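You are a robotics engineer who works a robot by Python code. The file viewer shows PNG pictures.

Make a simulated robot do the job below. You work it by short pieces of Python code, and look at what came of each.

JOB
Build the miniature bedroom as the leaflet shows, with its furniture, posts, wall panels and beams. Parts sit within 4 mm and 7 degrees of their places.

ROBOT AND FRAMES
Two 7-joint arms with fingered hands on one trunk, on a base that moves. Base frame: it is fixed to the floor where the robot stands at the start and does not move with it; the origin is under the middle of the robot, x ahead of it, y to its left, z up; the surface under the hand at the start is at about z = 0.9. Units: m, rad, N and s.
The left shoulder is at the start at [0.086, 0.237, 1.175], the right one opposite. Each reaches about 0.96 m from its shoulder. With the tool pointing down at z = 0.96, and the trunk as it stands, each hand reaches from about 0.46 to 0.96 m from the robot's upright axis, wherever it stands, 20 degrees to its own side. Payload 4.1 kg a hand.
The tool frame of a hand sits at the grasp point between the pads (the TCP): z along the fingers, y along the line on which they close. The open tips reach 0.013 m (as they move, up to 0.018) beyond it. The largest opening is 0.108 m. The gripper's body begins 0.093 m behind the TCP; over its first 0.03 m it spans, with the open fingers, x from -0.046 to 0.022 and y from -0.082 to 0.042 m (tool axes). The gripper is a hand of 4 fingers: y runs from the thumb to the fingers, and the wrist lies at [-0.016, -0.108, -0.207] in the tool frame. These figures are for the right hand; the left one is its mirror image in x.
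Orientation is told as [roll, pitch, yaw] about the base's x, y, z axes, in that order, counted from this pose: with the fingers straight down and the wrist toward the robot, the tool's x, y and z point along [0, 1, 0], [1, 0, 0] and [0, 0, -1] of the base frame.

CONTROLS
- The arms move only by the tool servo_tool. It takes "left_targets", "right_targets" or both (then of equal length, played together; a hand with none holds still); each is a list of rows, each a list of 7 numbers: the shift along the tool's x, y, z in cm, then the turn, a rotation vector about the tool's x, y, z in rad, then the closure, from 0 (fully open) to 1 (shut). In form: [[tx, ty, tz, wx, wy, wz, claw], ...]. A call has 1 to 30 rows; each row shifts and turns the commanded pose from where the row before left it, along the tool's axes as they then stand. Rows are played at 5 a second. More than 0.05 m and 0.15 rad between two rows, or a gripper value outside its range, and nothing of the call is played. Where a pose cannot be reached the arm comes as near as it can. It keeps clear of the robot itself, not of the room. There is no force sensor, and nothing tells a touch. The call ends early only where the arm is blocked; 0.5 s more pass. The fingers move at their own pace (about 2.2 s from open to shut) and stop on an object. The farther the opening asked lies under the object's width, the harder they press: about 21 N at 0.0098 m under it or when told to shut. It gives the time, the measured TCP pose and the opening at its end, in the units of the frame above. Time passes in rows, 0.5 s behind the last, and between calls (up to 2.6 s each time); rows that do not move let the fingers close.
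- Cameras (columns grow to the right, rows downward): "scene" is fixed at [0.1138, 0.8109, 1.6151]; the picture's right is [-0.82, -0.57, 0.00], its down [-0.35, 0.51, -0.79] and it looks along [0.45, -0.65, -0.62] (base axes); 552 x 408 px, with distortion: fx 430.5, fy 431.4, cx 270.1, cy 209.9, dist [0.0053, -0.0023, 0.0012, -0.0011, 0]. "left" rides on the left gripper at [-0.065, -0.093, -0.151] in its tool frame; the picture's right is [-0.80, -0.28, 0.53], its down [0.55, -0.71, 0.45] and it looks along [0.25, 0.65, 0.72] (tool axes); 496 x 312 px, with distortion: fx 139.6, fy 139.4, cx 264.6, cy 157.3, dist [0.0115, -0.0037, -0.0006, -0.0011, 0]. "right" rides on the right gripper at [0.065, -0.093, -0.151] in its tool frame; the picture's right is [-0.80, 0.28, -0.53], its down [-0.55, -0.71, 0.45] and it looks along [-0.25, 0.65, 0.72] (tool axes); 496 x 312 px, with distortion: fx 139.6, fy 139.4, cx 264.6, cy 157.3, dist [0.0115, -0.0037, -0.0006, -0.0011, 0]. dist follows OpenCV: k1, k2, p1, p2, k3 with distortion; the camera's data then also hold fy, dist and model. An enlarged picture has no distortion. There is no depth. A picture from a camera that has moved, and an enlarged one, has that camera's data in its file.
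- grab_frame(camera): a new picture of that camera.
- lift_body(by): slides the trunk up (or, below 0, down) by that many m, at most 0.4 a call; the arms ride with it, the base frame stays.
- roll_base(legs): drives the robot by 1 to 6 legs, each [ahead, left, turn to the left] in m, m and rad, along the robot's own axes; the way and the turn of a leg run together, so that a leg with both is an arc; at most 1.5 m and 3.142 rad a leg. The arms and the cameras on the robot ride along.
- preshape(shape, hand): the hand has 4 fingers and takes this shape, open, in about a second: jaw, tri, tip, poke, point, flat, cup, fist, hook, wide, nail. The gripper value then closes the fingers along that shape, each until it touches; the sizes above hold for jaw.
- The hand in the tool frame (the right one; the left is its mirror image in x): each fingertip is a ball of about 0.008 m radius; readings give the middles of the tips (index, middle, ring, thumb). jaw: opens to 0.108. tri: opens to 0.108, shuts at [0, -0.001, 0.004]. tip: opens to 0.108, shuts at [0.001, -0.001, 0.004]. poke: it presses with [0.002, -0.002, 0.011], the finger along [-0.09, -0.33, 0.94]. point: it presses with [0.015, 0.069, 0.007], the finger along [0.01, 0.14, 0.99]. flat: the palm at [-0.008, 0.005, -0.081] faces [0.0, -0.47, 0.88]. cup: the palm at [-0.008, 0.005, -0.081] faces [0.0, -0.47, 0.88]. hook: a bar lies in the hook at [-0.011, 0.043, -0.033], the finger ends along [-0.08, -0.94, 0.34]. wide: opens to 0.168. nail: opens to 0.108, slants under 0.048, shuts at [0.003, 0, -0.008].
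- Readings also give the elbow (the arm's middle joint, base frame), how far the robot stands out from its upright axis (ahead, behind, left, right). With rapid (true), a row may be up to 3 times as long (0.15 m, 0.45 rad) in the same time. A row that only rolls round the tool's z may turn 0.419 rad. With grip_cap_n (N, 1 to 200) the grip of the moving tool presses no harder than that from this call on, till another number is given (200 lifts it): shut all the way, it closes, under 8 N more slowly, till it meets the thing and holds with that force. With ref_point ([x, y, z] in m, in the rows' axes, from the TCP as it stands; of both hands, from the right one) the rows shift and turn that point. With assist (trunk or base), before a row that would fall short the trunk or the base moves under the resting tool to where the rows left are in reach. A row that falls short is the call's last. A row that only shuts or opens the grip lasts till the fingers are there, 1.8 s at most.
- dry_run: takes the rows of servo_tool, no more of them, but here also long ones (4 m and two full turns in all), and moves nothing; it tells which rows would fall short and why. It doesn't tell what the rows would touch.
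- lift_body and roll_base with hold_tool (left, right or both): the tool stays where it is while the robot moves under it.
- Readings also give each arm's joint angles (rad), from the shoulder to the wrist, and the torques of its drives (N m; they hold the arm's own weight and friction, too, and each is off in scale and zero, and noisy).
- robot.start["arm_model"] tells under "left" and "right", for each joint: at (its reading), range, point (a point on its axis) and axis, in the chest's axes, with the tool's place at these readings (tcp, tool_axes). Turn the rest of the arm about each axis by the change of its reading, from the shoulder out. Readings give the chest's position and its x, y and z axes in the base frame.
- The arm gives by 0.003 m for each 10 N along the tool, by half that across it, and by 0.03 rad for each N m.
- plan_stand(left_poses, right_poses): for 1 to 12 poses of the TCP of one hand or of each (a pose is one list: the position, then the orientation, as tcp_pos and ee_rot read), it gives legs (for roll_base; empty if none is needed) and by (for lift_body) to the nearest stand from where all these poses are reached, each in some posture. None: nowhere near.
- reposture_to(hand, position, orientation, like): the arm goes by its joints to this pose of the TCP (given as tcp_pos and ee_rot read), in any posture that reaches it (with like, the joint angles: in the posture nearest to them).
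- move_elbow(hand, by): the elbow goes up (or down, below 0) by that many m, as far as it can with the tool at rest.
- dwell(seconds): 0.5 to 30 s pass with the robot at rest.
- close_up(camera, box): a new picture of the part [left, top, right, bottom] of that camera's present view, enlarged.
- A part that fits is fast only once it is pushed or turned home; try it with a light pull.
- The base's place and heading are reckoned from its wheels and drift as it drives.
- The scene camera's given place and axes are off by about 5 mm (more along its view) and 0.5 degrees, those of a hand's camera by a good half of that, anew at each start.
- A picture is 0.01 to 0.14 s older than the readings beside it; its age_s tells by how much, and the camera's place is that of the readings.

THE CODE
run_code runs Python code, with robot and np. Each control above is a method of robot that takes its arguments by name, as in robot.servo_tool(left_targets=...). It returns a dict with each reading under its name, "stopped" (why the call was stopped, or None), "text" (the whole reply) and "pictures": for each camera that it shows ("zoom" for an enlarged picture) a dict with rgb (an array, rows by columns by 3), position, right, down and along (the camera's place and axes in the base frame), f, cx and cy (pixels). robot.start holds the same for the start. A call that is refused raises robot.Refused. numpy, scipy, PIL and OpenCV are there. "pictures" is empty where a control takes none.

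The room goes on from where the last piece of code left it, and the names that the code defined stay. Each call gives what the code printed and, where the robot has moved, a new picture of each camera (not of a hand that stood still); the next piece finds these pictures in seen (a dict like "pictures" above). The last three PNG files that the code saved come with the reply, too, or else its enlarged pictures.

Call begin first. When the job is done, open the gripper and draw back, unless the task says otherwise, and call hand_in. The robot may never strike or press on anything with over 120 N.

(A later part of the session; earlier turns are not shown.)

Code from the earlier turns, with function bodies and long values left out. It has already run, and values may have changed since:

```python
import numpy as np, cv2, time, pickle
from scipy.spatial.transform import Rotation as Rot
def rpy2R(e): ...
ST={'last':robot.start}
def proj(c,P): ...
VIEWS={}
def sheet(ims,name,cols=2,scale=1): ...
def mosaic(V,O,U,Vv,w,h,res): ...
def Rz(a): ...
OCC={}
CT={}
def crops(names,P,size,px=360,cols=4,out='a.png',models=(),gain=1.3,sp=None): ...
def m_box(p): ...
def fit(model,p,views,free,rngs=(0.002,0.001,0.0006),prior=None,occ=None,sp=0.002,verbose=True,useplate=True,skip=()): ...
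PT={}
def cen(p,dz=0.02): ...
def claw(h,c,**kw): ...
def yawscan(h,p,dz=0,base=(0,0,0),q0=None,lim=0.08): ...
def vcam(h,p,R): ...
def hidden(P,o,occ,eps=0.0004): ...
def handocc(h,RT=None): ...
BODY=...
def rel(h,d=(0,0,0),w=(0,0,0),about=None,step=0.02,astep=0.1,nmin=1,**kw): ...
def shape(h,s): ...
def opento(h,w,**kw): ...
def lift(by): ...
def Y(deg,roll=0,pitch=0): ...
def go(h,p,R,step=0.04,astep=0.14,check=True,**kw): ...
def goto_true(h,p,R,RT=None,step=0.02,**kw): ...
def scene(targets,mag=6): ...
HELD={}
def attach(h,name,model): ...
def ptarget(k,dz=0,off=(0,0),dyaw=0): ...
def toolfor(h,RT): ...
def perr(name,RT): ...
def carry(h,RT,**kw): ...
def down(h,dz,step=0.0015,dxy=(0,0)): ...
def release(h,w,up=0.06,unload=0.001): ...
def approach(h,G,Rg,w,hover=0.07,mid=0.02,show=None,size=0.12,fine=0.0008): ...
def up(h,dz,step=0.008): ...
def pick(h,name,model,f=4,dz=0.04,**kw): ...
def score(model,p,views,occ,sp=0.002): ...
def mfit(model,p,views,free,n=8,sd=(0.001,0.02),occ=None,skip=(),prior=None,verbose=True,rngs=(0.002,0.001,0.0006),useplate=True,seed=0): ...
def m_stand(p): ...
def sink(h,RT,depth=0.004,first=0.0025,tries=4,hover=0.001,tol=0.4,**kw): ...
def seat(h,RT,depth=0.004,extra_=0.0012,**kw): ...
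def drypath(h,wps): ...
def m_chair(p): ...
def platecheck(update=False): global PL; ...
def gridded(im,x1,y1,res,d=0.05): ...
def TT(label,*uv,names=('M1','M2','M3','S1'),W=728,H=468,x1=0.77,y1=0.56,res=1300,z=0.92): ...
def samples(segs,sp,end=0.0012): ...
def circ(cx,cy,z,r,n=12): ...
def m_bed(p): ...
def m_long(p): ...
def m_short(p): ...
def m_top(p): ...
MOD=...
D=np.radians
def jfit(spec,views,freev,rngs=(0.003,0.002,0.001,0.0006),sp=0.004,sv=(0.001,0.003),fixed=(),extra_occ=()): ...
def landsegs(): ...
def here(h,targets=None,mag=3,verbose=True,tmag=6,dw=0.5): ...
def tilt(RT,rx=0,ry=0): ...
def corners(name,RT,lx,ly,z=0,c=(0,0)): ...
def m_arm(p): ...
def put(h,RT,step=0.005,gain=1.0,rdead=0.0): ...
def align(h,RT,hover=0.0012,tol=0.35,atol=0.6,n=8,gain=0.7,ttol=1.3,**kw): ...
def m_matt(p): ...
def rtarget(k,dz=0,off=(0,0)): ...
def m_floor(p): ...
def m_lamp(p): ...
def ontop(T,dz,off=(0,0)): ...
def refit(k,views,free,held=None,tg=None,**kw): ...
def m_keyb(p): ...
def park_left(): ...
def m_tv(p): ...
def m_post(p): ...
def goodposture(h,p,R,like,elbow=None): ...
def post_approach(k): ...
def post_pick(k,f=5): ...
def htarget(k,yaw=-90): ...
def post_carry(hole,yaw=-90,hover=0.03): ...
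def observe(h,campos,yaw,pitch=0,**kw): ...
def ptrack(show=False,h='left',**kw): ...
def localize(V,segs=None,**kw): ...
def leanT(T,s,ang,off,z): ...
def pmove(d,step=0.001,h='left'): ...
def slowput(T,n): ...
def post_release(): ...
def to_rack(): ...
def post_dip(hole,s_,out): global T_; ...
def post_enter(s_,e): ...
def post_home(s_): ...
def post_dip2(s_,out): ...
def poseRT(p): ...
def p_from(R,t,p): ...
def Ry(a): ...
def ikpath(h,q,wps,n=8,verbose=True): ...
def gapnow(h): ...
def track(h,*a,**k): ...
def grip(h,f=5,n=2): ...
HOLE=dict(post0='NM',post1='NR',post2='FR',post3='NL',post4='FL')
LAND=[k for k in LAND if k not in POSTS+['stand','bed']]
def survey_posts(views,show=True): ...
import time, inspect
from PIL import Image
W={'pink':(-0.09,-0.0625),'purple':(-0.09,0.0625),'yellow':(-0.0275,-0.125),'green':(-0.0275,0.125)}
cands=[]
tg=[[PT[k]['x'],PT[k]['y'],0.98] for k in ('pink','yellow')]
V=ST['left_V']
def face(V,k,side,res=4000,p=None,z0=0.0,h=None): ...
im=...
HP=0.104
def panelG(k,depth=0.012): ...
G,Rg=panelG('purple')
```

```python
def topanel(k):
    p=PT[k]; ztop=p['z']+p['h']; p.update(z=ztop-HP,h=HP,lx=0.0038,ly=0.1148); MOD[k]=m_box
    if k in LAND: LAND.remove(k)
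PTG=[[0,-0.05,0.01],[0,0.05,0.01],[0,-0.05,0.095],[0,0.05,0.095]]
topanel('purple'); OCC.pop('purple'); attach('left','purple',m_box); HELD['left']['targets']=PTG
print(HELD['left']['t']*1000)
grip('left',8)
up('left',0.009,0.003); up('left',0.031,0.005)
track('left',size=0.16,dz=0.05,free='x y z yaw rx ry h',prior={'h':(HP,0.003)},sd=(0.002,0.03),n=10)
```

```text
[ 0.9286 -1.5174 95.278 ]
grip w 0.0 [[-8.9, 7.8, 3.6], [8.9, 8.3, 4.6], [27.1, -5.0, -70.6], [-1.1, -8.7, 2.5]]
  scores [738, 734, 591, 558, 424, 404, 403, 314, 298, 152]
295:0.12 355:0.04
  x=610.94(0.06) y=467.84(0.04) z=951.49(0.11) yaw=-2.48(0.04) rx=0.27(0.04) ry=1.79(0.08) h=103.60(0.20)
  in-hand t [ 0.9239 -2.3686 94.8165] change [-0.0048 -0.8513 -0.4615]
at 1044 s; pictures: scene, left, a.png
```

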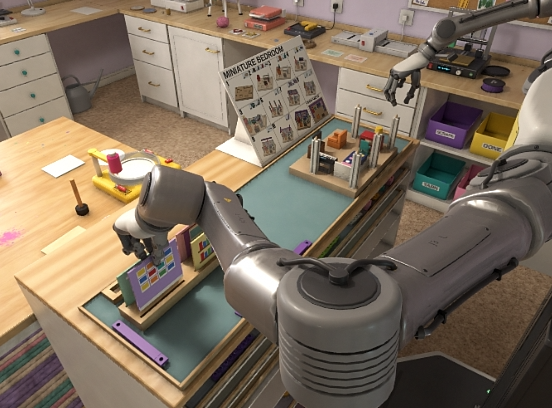

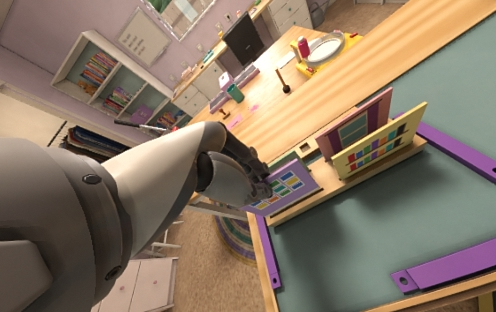

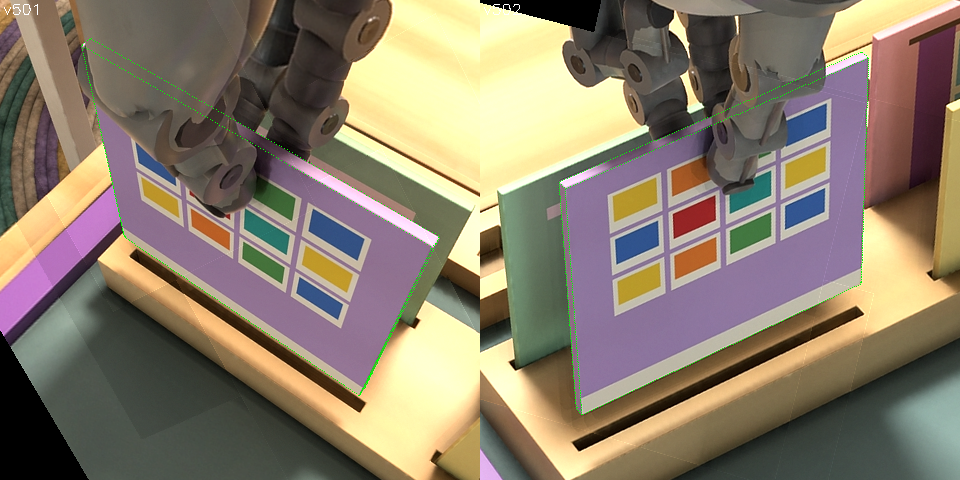

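```python
WALL={'purple':('post0','post3'),'pink':('post1','post0'),'yellow':('post2','post1'),'green':('post4','post3')}
def posttop(n):
    R,t=poseRT(PT[n]); return t+R@[0,0,PT[n]['hf']+PT[n]['H']]
def wallT(k,dz=0,yawref=None):
    # frame at post-top level, midway; y along the wall
    a,b=[posttop(n) for n in WALL[k]]; y=b-a; y[2]=0; y/=np.linalg.norm(y); R=np.array([np.cross(y,[0,0,1.]),y,[0,0,1.]]).T
    return R,(a+b)/2+[0,0,dz]
for k in WALL:
    R,t=wallT(k); print(k,t,np.degrees(np.arctan2(R[1,0],R[0,0])),np.linalg.norm(posttop(WALL[k][0])-posttop(WALL[k][1])))
up('left',0.09,0.012)
T=wallT('purple',0.04); p,R=toolfor('left',T); print(p)
print(drypath('left',[([0.56,0.30,p[2]],R),(p,R)]))
go('left',[0.56,0.30,p[2]],R,step=0.025); go('left',[0.50,0.05,p[2]],R,step=0.025); ST['left_RT']=(R,np.array([0.50,0.05,p[2]]))
track('left',size=0.16,dz=0.05,usescene=False,extra=('right',),sd=(0.002,0.03),n=10)
```

```text
purple [ 0.4568 -0.165   1.0364] -2.069059244063311 0.1248851495669705
pink [ 0.4524 -0.29    1.0365] -1.9512897399852622 0.12528487886697792
yellow [ 0.5126 -0.3549  1.0365] 87.89865305826213 0.1247136053885851
green [ 0.5216 -0.1049  1.0364] 87.9170812799706 0.12514813583193268
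[ 0.4558 -0.1652  1.1712]
every row is in reach
left at [0.5595 0.298  1.1705] err mm [-0.5    -2.     -0.7312] rot err [ 0.     -0.0007 -0.001 ] w 0.0 t 1048.5
   q [1.239, 1.581, -0.993, 2.409, 1.199, -1.246, 1.211]
left at [0.499  0.0529 1.1699] err mm [-1.      2.9    -1.3312] rot err [ 0.0061  0.0011 -0.0048] w 0.0 t 1051.4
   q [1.389, 0.784, -0.918, 2.501, 1.124, -1.967, 1.759]
  scores [312, 312, 312, 312, 289, 247, 215, 200, 104, 84]
294:0.16 0
  x=499.76(0.14) y=52.89(0.07) z=1074.96(0.36) yaw=-2.38(0.07) rx=0.53(0.06) ry=0.19(0.07)
  in-hand t [ 0.7274 -2.3797 95.3305] change [-0.1964 -0.0111  0.514 ]
at 1052 s; pictures: scene, left, a.png
```

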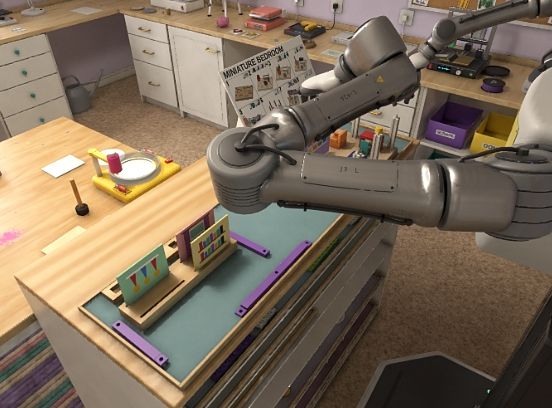

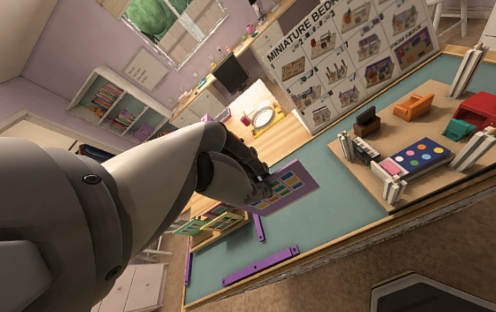

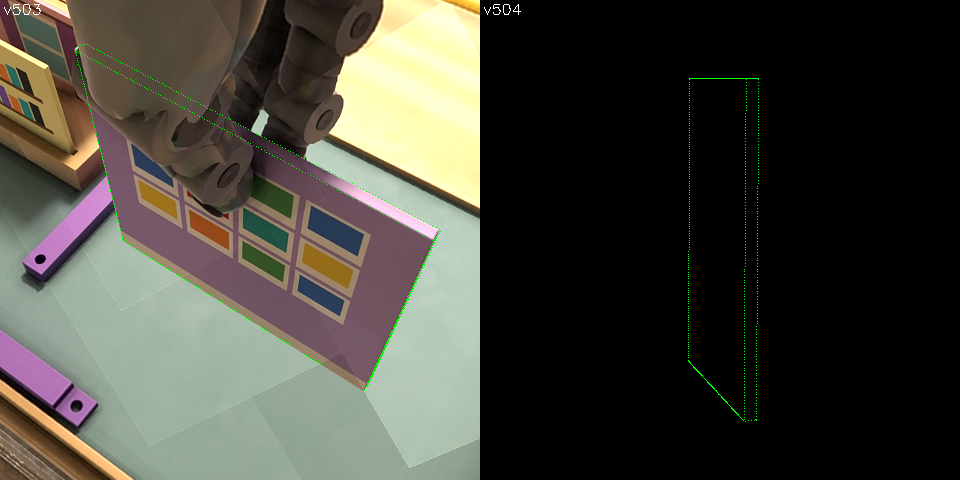

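```python
def visible(h,P,R,pts):
    c=vcam(h,np.array(P),R); uv=proj(c,np.array(pts)); m=np.zeros((312,496),np.uint8); cv2.fillPoly(m,[BODY[h][0].astype(np.int32)],1)
    dt=cv2.distanceTransform(np.pad(1-m,1),cv2.DIST_L2,3)[1:-1,1:-1]
    ok=[dt[int(v),int(u)] if 0<=u<496 and 0<=v<312 else -1 for u,v in uv]
    return c['position'].round(3),np.round(ok).tolist()
pts=[posttop('post0'),posttop('post3'),posttop('post1'),posttop('post0')+[0,0,0.11],posttop('post3')+[0,0,0.11],posttop('post1')+[0,0,0.11]]
for P,yw in [([0.493,-0.51,1.019],40),([0.573,-0.48,1.03],60),([0.573,-0.47,1.03],75),([0.59,-0.47,1.04],75),([0.60,-0.46,1.04],90),([0.56,-0.47,1.04],70)]:
    print(P,yw,visible('right',P,Y(yw),pts),drypath('right',[(P,Y(yw))])[:30])
```

```text
[0.493, -0.51, 1.019] 40 (array([ 0.38, -0.52,  1.17]), [18.0, -1.0, 77.0, -1.0, -1.0, -1.0]) every row is in reach
[0.573, -0.48, 1.03] 60 (array([ 0.47 , -0.528,  1.181]), [32.0, 4.0, 78.0, -1.0, -1.0, -1.0]) every row is in reach
[0.573, -0.47, 1.03] 75 (array([ 0.486, -0.543,  1.181]), [49.0, 31.0, 80.0, -1.0, -1.0, -1.0]) every row is in reach
[0.59, -0.47, 1.04] 75 (array([ 0.503, -0.543,  1.191]), [48.0, 31.0, 79.0, -1.0, -1.0, -1.0]) every row is in reach
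[0.6, -0.46, 1.04] 90 (array([ 0.535, -0.553,  1.191]), [61.0, 51.0, 79.0, -1.0, 3.0, -1.0]) every row is in reach
[0.56, -0.47, 1.04] 70 (array([ 0.467, -0.535,  1.191]), [53.0, 32.0, 90.0, -1.0, -1.0, -1.0]) every row is in reach
at 1052 s; pictures: scene
```

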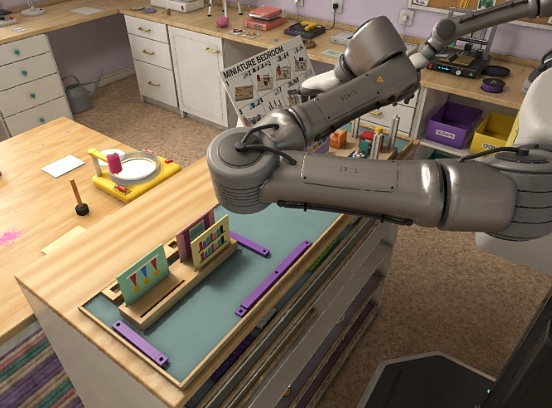

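```python
def obsPR(campos,yaw,pitch=0,h='right'):
    R=Rz(D(yaw))@rpy2R([0,-D(pitch),0]); return np.array(campos)-R@CT[h][1],R
for cp,yw,pt in [([0.51,-0.56,1.17],70,15),([0.51,-0.56,1.18],70,22),([0.51,-0.56,1.18],80,18),([0.51,-0.55,1.19],60,25)]:
    P,R=obsPR(cp,yw,pt); print(P.round(3),yw,pt,visible('right',P,R,pts),drypath('right',[([0.54,-0.52,1.06],Y(55)),(P,R)])[:30])
print(ST['last']['right_joint angles'],ST['last']['right_elbow'])
```

```text
[ 0.615 -0.461  1.048] 70 15 (array([ 0.51, -0.56,  1.17]), [64.0, 52.0, 87.0, -1.0, 3.0, -1.0]) every row is in reach
[ 0.62  -0.448  1.075] 70 22 (array([ 0.51, -0.56,  1.18]), [85.0, 74.0, 109.0, 28.0, 32.0, 20.0]) every row is in reach
[ 0.597 -0.438  1.065] 80 18 (array([ 0.51, -0.56,  1.18]), [91.0, 81.0, 111.0, 41.0, 44.0, 36.0]) every row is in reach
[ 0.64  -0.454  1.092] 60 25 (array([ 0.51, -0.55,  1.19]), [81.0, 65.0, 63.0, 11.0, 14.0, 4.0]) every row is in reach
[0.806, 1.922, -1.086, 2.039, 2.128, -0.606, -0.588] [0.1015, -0.6013, 1.3693]
at 1052 s; pictures: scene
```

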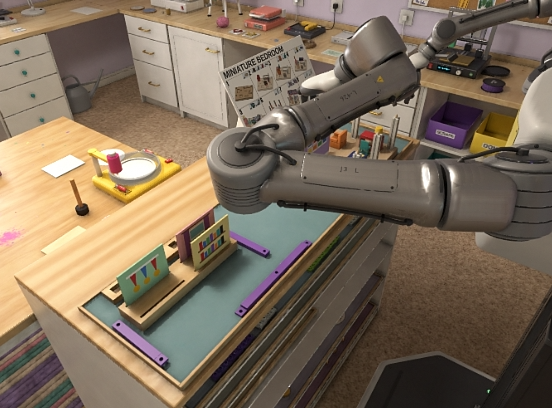

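```python
P,R=obsPR([0.51,-0.56,1.18],80,18); go('right',[0.54,-0.52,1.06],Y(55)); go('right',P,R)
T=wallT('purple',0.035); carry('left',T,step=0.025)
PTG=[[0,-0.057,-0.005],[0,0.057,-0.005],[0,-0.05,0.07],[0,0.05,0.07]]; HELD['left']['targets']=PTG
track('left',size=0.18,dz=0.03,usescene=False,extra=('right',),sd=(0.002,0.03),n=10,px=640)
perr('purple',wallT('purple'))
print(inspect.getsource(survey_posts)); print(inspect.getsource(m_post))
```

```text
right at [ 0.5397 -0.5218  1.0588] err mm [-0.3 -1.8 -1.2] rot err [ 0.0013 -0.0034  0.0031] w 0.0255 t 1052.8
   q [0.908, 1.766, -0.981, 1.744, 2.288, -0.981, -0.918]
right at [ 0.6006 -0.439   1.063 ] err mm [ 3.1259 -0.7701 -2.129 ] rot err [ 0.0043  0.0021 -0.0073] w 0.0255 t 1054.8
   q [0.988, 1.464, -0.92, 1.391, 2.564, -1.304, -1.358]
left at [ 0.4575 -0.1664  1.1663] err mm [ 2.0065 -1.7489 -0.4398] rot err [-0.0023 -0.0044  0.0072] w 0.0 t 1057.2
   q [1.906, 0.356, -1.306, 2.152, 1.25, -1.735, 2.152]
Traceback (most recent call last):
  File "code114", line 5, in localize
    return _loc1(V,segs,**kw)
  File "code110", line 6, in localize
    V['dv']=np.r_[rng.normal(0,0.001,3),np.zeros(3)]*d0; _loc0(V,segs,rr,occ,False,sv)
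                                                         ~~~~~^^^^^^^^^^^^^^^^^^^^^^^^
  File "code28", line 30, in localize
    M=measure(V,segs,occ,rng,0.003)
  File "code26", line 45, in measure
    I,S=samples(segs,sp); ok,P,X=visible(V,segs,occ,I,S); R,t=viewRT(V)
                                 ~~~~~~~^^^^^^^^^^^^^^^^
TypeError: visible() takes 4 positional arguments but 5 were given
at 1058 s; pictures: scene, right, left, 5425_zoom.png, 5426_zoom.png, 5427_zoom.png
```

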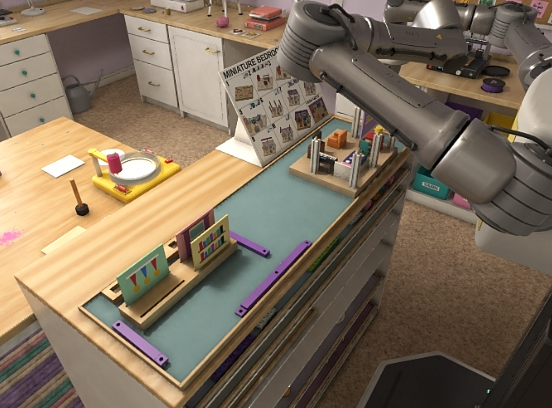

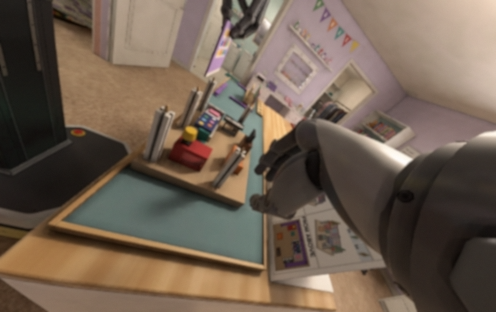

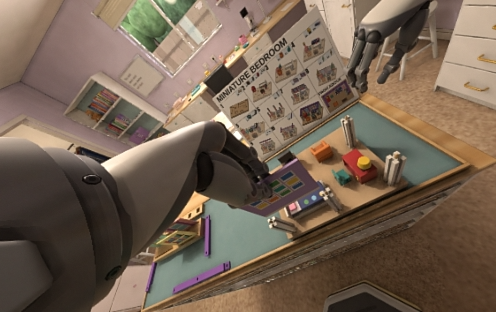

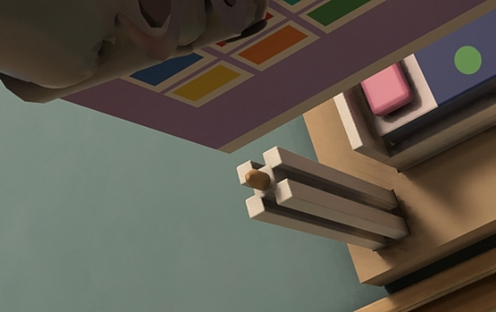

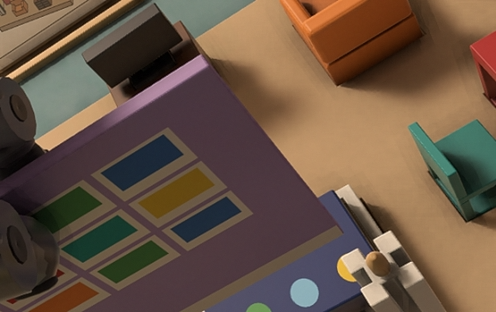

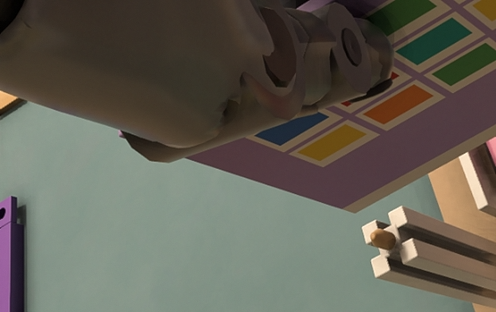

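```python
import linecache, re, ast
inview=visible
src={}
for i in range(0,260):
    ls=linecache.getlines('code%d'%i)
    if ls: src[i]=''.join(ls)
print(len(src),max(src))
for nm in ['visible','face','posttop','wallT','obsPR','topanel','panelG']:
    print(nm,[i for i,s in src.items() if re.search(r'^def %s\('%nm,s,re.M)])
for nm in ['W','HP','PTG','WALL','L','cands','Rpl','tpl']:
    print(nm,[i for i,s in src.items() if re.search(r'^%s\s*='%nm,s,re.M)])
import types
used=set()
for k,f in list(globals().items()):
    if isinstance(f,types.FunctionType):
        import dis
        def gl(co):
            s={i.argval for i in dis.get_instructions(co) if i.opname=='LOAD_GLOBAL'}
            for c in co.co_consts:
                if isinstance(c,types.CodeType): s|=gl(c)
            return s
        used|=gl(f.__code__)
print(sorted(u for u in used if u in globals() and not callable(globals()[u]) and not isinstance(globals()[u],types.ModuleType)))
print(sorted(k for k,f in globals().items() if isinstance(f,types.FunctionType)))
```

```text
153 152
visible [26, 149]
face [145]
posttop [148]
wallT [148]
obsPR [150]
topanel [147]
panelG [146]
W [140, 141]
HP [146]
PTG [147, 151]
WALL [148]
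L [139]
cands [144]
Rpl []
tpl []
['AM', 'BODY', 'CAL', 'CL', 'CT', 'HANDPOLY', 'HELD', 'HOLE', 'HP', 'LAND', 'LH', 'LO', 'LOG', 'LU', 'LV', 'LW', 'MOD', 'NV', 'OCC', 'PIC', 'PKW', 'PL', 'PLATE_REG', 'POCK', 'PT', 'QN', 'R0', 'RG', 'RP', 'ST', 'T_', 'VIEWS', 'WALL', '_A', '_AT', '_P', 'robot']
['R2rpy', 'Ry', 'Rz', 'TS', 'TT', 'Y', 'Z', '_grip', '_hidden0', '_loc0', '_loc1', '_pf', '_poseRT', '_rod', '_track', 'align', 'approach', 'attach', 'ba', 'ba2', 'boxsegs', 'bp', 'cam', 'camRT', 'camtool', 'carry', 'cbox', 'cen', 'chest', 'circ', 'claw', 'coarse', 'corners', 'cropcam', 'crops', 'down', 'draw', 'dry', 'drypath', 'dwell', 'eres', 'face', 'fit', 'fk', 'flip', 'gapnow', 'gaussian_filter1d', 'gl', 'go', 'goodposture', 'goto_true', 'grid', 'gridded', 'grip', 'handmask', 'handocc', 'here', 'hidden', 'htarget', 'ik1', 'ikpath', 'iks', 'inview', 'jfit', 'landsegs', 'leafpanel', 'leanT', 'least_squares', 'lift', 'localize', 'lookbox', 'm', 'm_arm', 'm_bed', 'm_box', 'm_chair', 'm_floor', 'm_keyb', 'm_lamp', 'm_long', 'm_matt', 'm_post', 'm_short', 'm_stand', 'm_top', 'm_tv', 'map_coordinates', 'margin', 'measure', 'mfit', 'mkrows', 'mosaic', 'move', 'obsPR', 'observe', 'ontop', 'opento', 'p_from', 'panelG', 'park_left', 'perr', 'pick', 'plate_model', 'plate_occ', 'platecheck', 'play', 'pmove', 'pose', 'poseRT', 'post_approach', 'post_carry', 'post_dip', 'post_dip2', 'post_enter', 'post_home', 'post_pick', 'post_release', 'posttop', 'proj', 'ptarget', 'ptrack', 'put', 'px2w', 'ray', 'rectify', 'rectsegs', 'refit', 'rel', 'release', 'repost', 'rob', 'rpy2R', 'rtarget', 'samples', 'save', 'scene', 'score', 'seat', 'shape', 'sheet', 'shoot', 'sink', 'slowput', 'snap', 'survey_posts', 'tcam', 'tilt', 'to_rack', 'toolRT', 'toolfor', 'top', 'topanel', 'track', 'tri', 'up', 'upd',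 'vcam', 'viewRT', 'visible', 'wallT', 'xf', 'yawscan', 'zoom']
at 1058 s; pictures: none, as the robot has not moved
```

```python
t_=ast.parse(src[26])
for n in t_.body:
    if isinstance(n,ast.FunctionDef) and n.name=='visible':
        code=ast.get_source_segment(src[26],n); print(code); exec(code,globals())
ST['held_occ']=[]
track('left',size=0.18,dz=0.03,usescene=False,extra=('right',),sd=(0.002,0.03),n=10,px=640)
perr('purple',wallT('purple'))
```

```text
  scores [648, 647, 647, 428, 310, 302, 283, 255, 231, 210]
294:0.16 268:0.04
  x=457.88(0.03) y=-167.24(0.06) z=1071.37(0.06) yaw=-1.83(0.03) rx=-0.30(0.06) ry=0.01(0.04)
  in-hand t [ 0.4982 -3.4995 94.2298] change [-0.2293 -1.1198 -1.1007]
  ERR mm [ 1.19 -2.2  34.98] deg [-0.3   0.    0.24]
at 1058 s; pictures: scene, a.png
```

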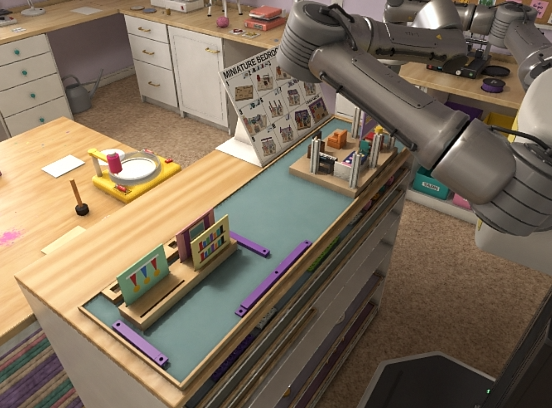

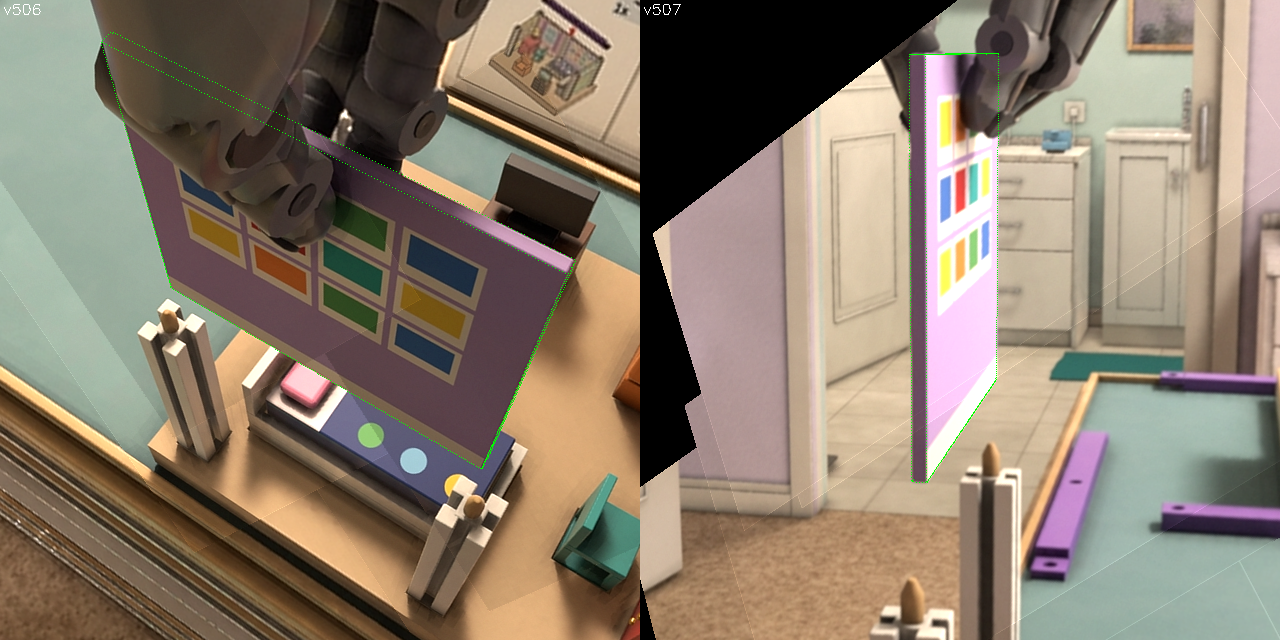

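```python
for n in HOLE:
    if n not in LAND: LAND.append(n)
LY=0.115; GB=0.1162
def wT(k,ang,zlow,end=-1,dx=0,gap=0.0005):
    # panel tilted in its plane; low corner at 'end' (-1: -y post), zlow over post top, gap to that groove's bottom
    R,t=WT[k]; Rt=R@Rot.from_rotvec([-end*D(ang),0,0]).as_matrix()
    low=t+R@[dx,end*(GB/2-gap-max(0,-zlow)*np.tan(D(ang))),zlow]
    return Rt,low-Rt@[0,end*LY/2,0]
WT={k:wallT(k) for k in WALL}
def wrep(k):
    R,t=WT[k]; Rp,tp=poseRT(PT[k]); o=[]
    for e in(-1,1):
        c=R.T@(tp+Rp@[0,e*LY/2,0]-t)*1000; o.append([c[0],GB*500-e*c[1],c[2]])
    w=np.degrees(Rot.from_matrix(R.T@Rp).as_rotvec())
    print('A(dx,gap,z)',np.round(o[0],2),'B',np.round(o[1],2),'rot',w.round(2),'inhand',(HELD['left']['t']*1000).round(1)); return np.array(o),w
def wshow(k,size=0.04,px=400,out='a.png',dz=0.004):
    ms=[m_box(PT[k])]+[m_post(PT[n]) for n in WALL[k]]; ims=[]
    for n in WALL[k]:
        c=posttop(n); c=c+(WT[k][1]-c)*0.1+[0,0,dz]
        ims+=crops(ST['views'],c,size,px,2,out=None,models=ms,sp=0.0006)
    sheet(ims,out,len(ST['views']))
def wtrack(k,show=False,extra=('right',),usescene=False,**kw):
    Rp,tp=ST['left_RT'][0]@HELD['left']['R'],ST['left_RT'][1]+ST['left_RT'][0]@HELD['left']['t']
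    tg=[Rp.T@(posttop(n)+[0,0,0.004]-tp) for n in WALL[k]]+[[0,-0.05,0.08],[0,0.05,0.08]]
    track('left',show=False,verbose=False,usescene=usescene,extra=extra,targets=tg,n=4,sd=(0.001,0.01)); o=wrep(k)
    if show: wshow(k,**kw)
    return o
put('left',wT('purple',3,0.013)); wtrack('purple',True,size=0.05,px=500)
```

```text
A(dx,gap,z) [-0.91  0.94 13.36] B [-0.34  0.42 19.41] rot [ 3.01 -0.   -0.28] inhand [ 0.4 -3.3 94.3]
at 1061 s; pictures: scene, left, a.png
```

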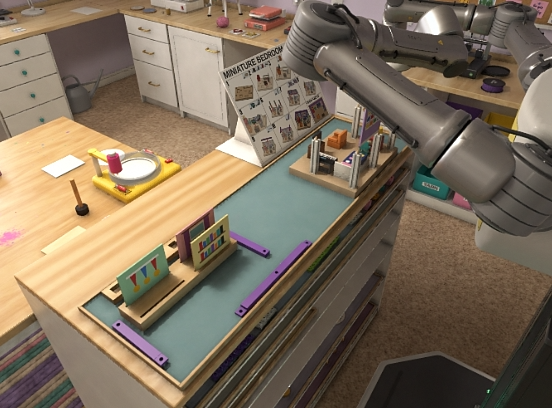

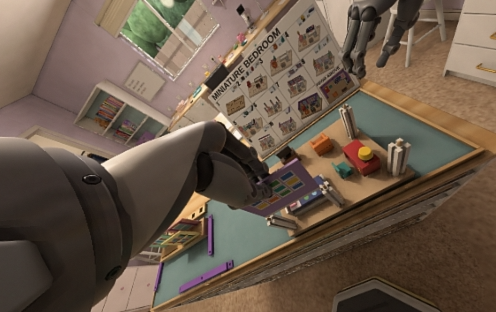

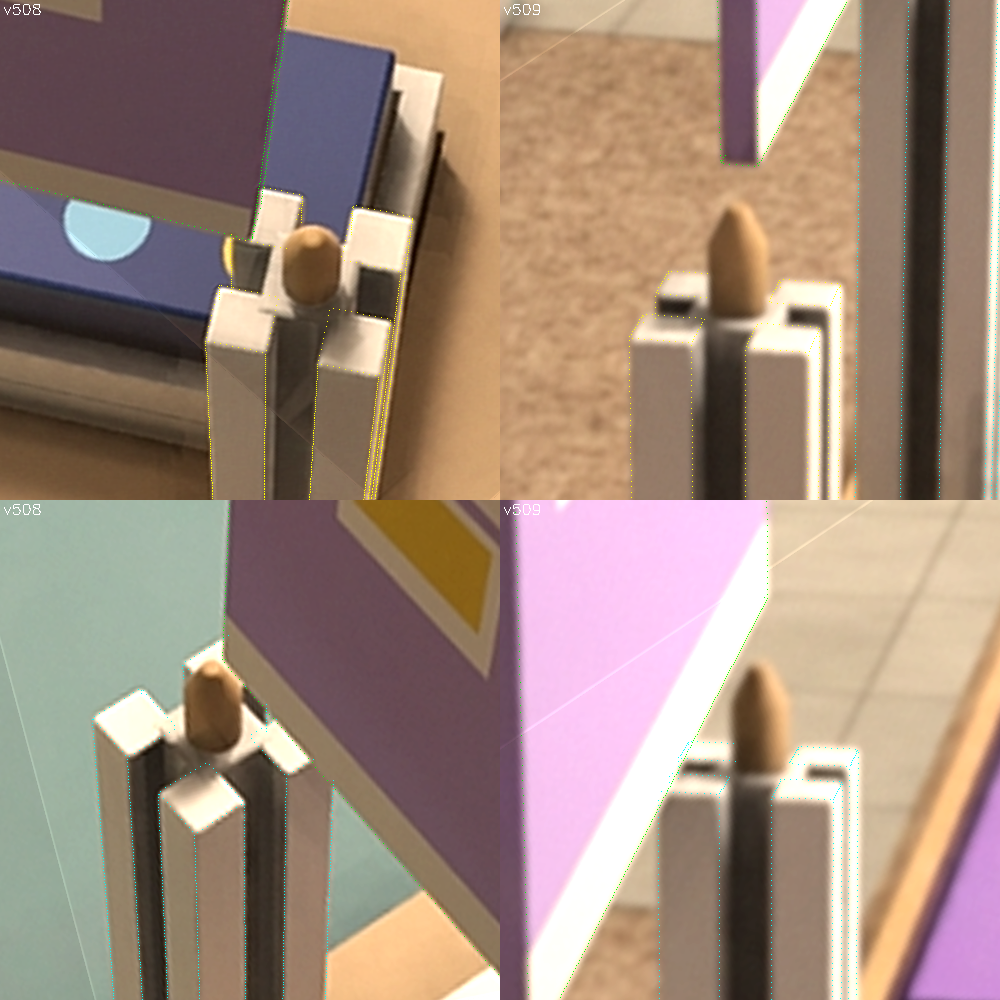

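```python
def walign(k,T,n=4,tol=0.3,**kw):
    R,t=WT[k]
    for i in range(n):
        Rp,tp=poseRT(PT[k]); E=np.array([R.T@(tp+Rp@[0,e*LY/2,0]-T[1]-T[0]@[0,e*LY/2,0]) for e in(-1,1)])*1000
        if np.abs(E[:,0]).max()<tol and np.abs(E[:,1]).max()<tol*1.3 and np.abs(E[:,2]).max()<1.0: return True
        put('left',T,step=0.003,gain=1.0 if np.abs(E).max()>3 else 0.85); wtrack(k,**kw)
    return False
print(walign('purple',wT('purple',3,0.002,gap=0.0007))); wshow('purple',0.04,450)
```

```text
A(dx,gap,z) [-0.7   1.56  1.94] B [-1.11 -0.19  8.19] rot [ 3.12 -0.05  0.2 ] inhand [ 0.4 -3.1 94.5]
A(dx,gap,z) [0.98 1.28 1.69] B [0.63 0.09 7.94] rot [ 3.12 -0.68  0.15] inhand [ 0.5 -2.1 94.7]
A(dx,gap,z) [-1.05 -0.07  2.37] B [-0.76  1.39  7.69] rot [ 2.65  0.38 -0.13] inhand [ 0.4 -2.6 94.6]
A(dx,gap,z) [-0.69  1.06  2.14] B [-0.42  0.31  8.27] rot [ 3.06  0.38 -0.12] inhand [ 0.4 -3.2 94.4]
False
at 1066 s; pictures: scene, left, a.png
```

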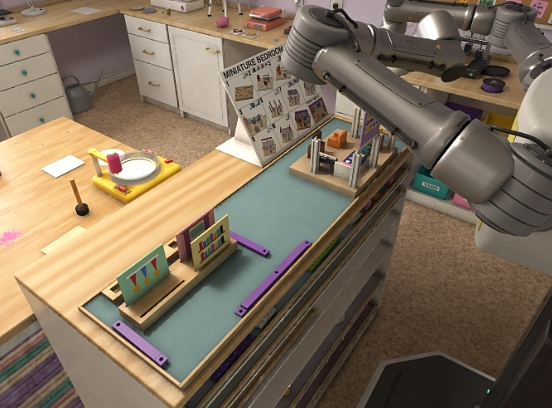

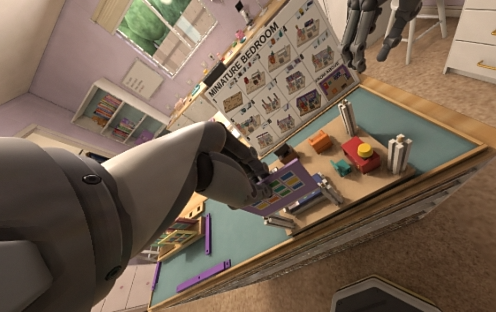

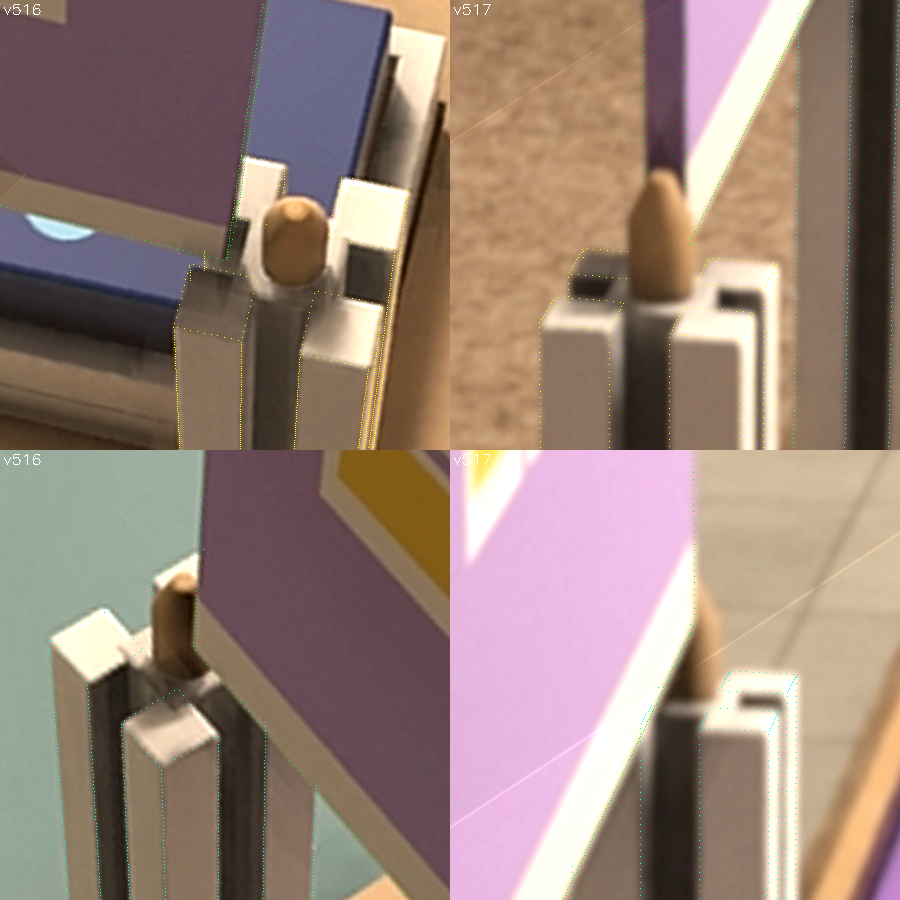

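```python
def wmove(k,d,step=0.001):
    R,t=ST['left_RT']; goto_true('left',t+WT[k][0]@np.array(d)/1000,R,step=step)
wmove('purple',[0.6,-0.2,-1.2]); o,w=wtrack('purple')
for i in range(3):
    if abs(o[0,0])<0.35 and o[0,1]>0.3: break
    wmove('purple',[-o[0,0]*0.8,(0.8-o[0,1])*0.7,0]); o,w=wtrack('purple')
if abs(o[0,0])<0.35 and o[0,1]>0.3:
    wmove('purple',[-o[0,0]*0.5,0,-o[0,2]-2.0]); o,w=wtrack('purple')
wshow('purple',0.04,450)
```

```text
A(dx,gap,z) [-0.64  1.06  2.12] B [-0.35  0.3   8.22] rot [ 3.04  0.37 -0.14] inhand [ 0.4 -3.2 94.5]
A(dx,gap,z) [0.88 0.66 0.84] B [1.2 0.7 6.9] rot [ 3.02 -0.16 -0.16] inhand [ 0.4 -2.4 94.7]
A(dx,gap,z) [-0.09  0.61  1.16] B [0.19 0.75 7.17] rot [ 3.    0.47 -0.13] inhand [ 0.4 -3.4 94.4]
A(dx,gap,z) [-0.29  0.27 -1.65] B [-0.01  1.08  4.27] rot [ 2.95  0.66 -0.12] inhand [ 0.3 -3.7 94.4]
at 1072 s; pictures: scene, left, a.png
```

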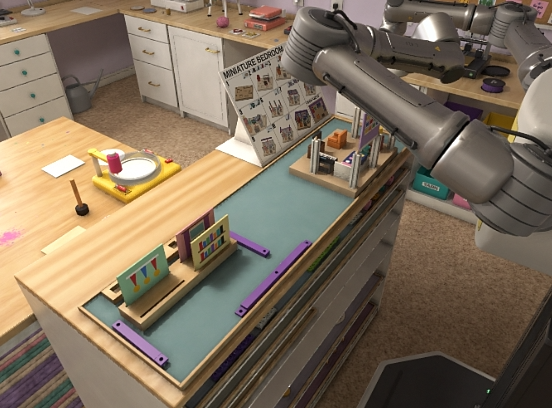

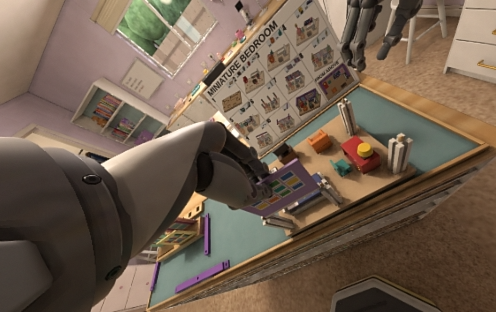

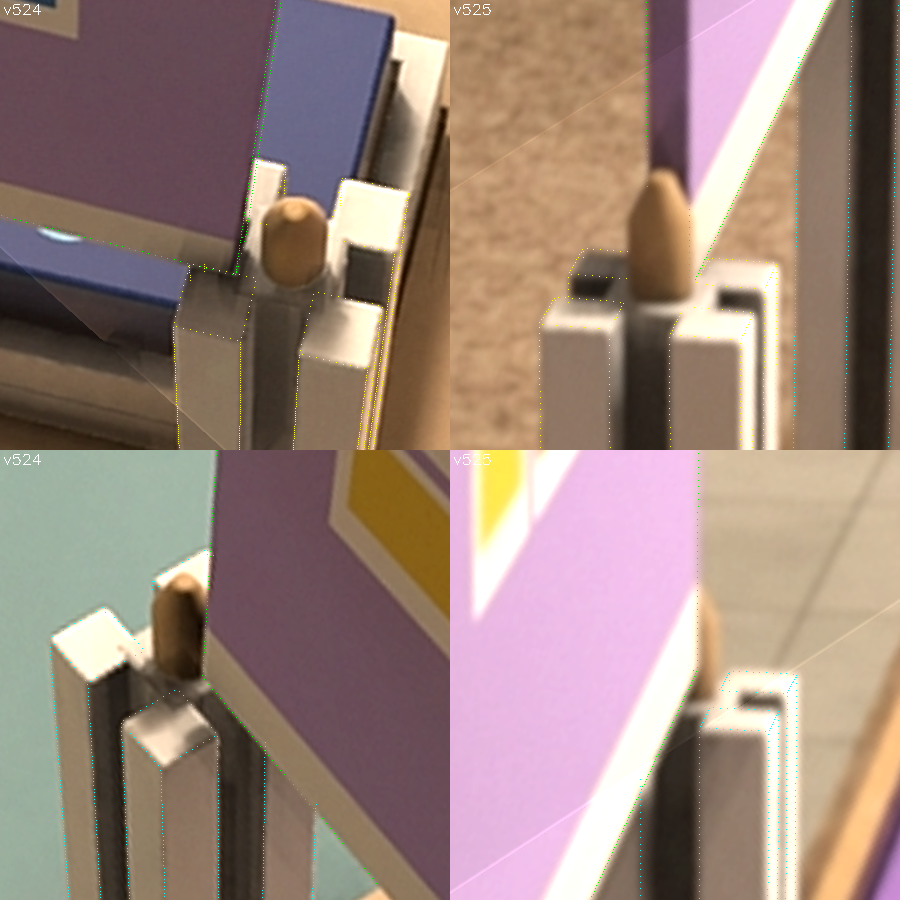

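```python
wmove('purple',[0,0,-3.2]); o,w=wtrack('purple')
if abs(o[1,0])<0.45 and o[1,1]>0.25 and o[0,2]<-3.5:
    wmove('purple',[0,0,-3.5]); o,w=wtrack('purple')
wshow('purple',0.04,450)
```

```text
A(dx,gap,z) [ 0.06  0.34 -5.15] B [0.38 1.02 0.87] rot [ 3.    0.53 -0.14] inhand [ 0.4 -3.6 94.5]
A(dx,gap,z) [ 0.35  0.7  -7.63] B [ 0.62  0.65 -1.7 ] rot [ 2.95  0.24 -0.13] inhand [ 0.3 -3.1 94.7]
at 1076 s; pictures: scene, left, a.png
```

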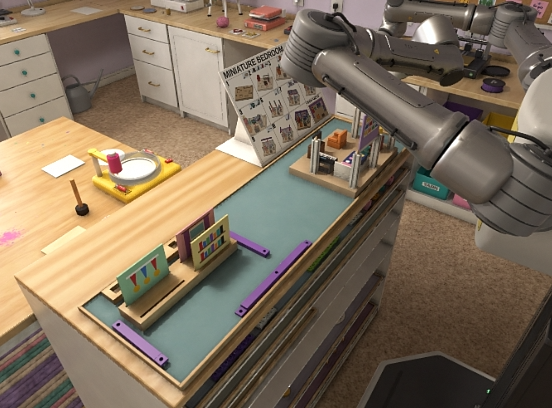

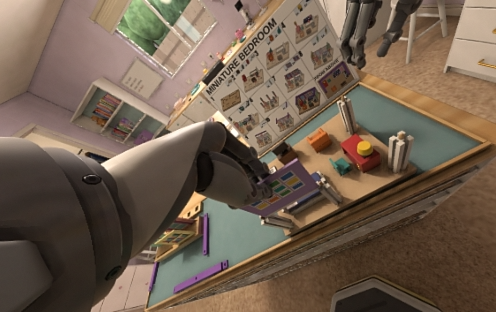

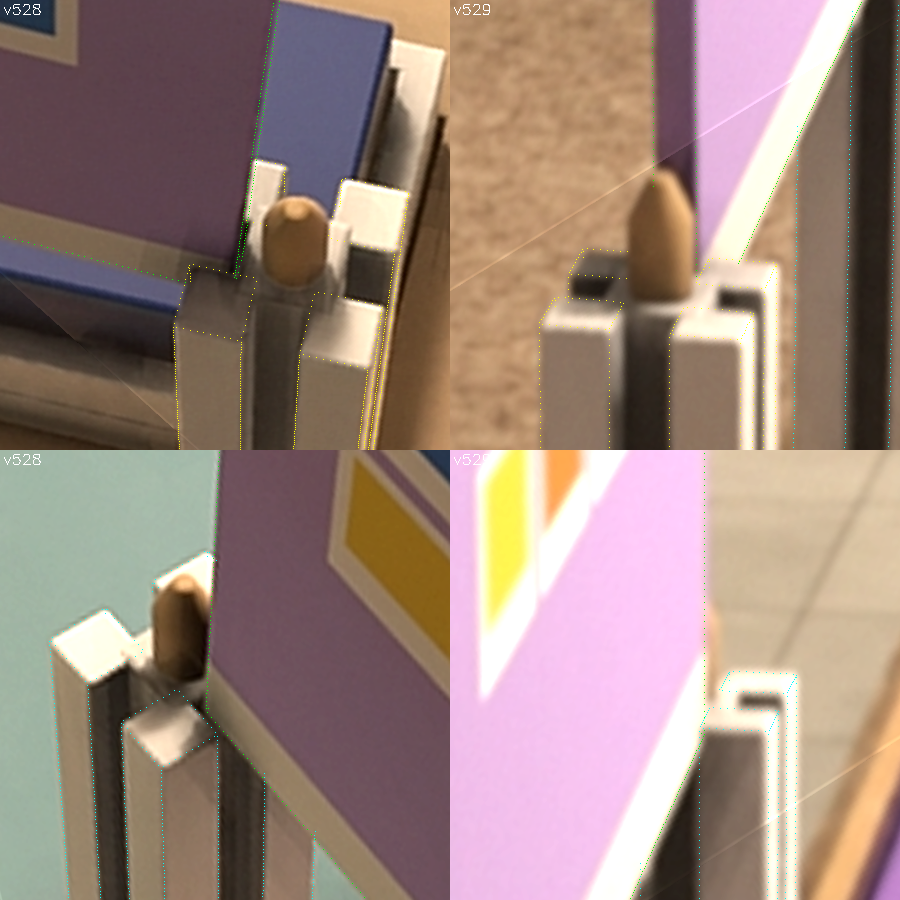

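```python
def wlevel(k,z): R,t=WT[k]; return R,t+[0,0,z]
slowput(wlevel('purple',-0.009),6); o,w=wtrack('purple')
def wsink(k,zs):
    for z in zs:
        put('left',wlevel(k,z),step=0.003,rdead=D(0.35)); o,w=wtrack(k)
        if np.abs(o[:,2]-z*1000).max()>2.0 or np.abs(w).max()>1.5: print('STOP'); return False
    return True
if np.abs(o[:,2]+9).max()<2: wsink('purple',[-0.02,-0.04])
crops(ST['views'],WT['purple'][1],0.18,600,2,models=[m_box(PT['purple'])]);
```

```text
A(dx,gap,z) [  0.12   0.98 -10.53] B [ 0.37  0.22 -9.92] rot [ 0.3  -0.09 -0.12] inhand [ 0.2 -3.1 94.5]
A(dx,gap,z) [ -0.52  -0.19 -20.04] B [ -0.23   1.39 -20.06] rot [-0.01  0.2  -0.15] inhand [ 0.4 -3.7 94.5]
A(dx,gap,z) [ -0.42   0.13 -38.99] B [ -0.39   1.07 -39.32] rot [-0.16 -0.05 -0.01] inhand [ 0.1 -3.3 94.7]
at 1082 s; pictures: scene, left, a.png
```

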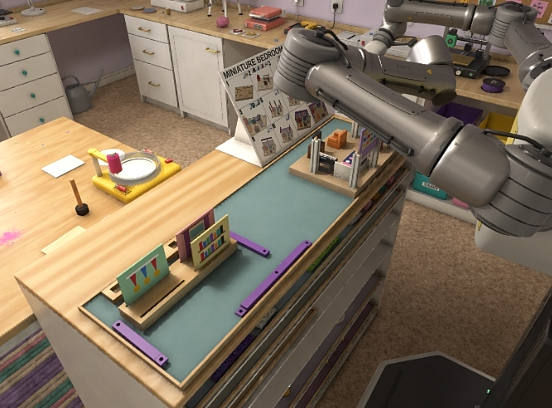

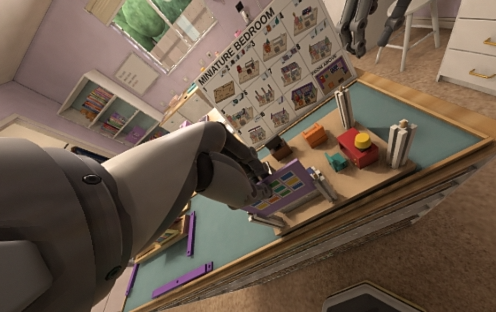

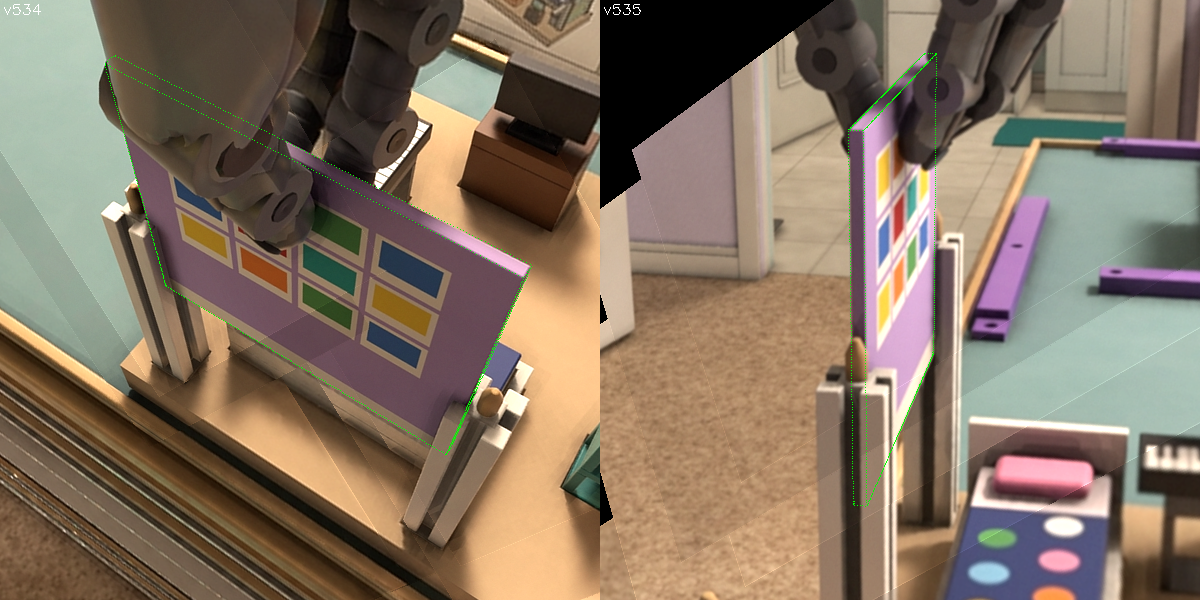

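```python
if wsink('purple',[-0.06,-0.08,-0.1]):
    wmove('purple',[0,0,-3.5]); o,w=wtrack('purple')
    wmove('purple',[0,0,-o[:,2].mean()-105-1.0]); o,w=wtrack('purple')
crops(ST['views'],WT['purple'][1]+[0,0,-0.04],0.18,600,2,models=[m_box(PT['purple'])]);
```

```text
A(dx,gap,z) [ -0.24   0.18 -60.76] B [ -0.39   1.02 -61.66] rot [-0.45 -0.16  0.08] inhand [-0.5 -3.2 94.6]
A(dx,gap,z) [ -0.55   1.04 -79.03] B [ -0.59   0.16 -79.54] rot [-0.25  0.03  0.02] inhand [-0.8 -3.  94.7]
A(dx,gap,z) [  -0.57   -0.1  -100.08] B [  -0.49    1.3  -100.25] rot [-0.09  0.58 -0.04] inhand [-1.3 -3.9 94.5]
A(dx,gap,z) [  -0.48   -0.2  -103.02] B [  -0.2     1.4  -103.55] rot [-0.26  0.51 -0.14] inhand [-1.7 -3.7 94.5]
A(dx,gap,z) [  -0.59   -0.06 -104.45] B [  -0.56    1.26 -104.8 ] rot [-0.17  0.49 -0.01] inhand [-1.1 -3.7 94.2]
at 1093 s; pictures: scene, left, a.png
```

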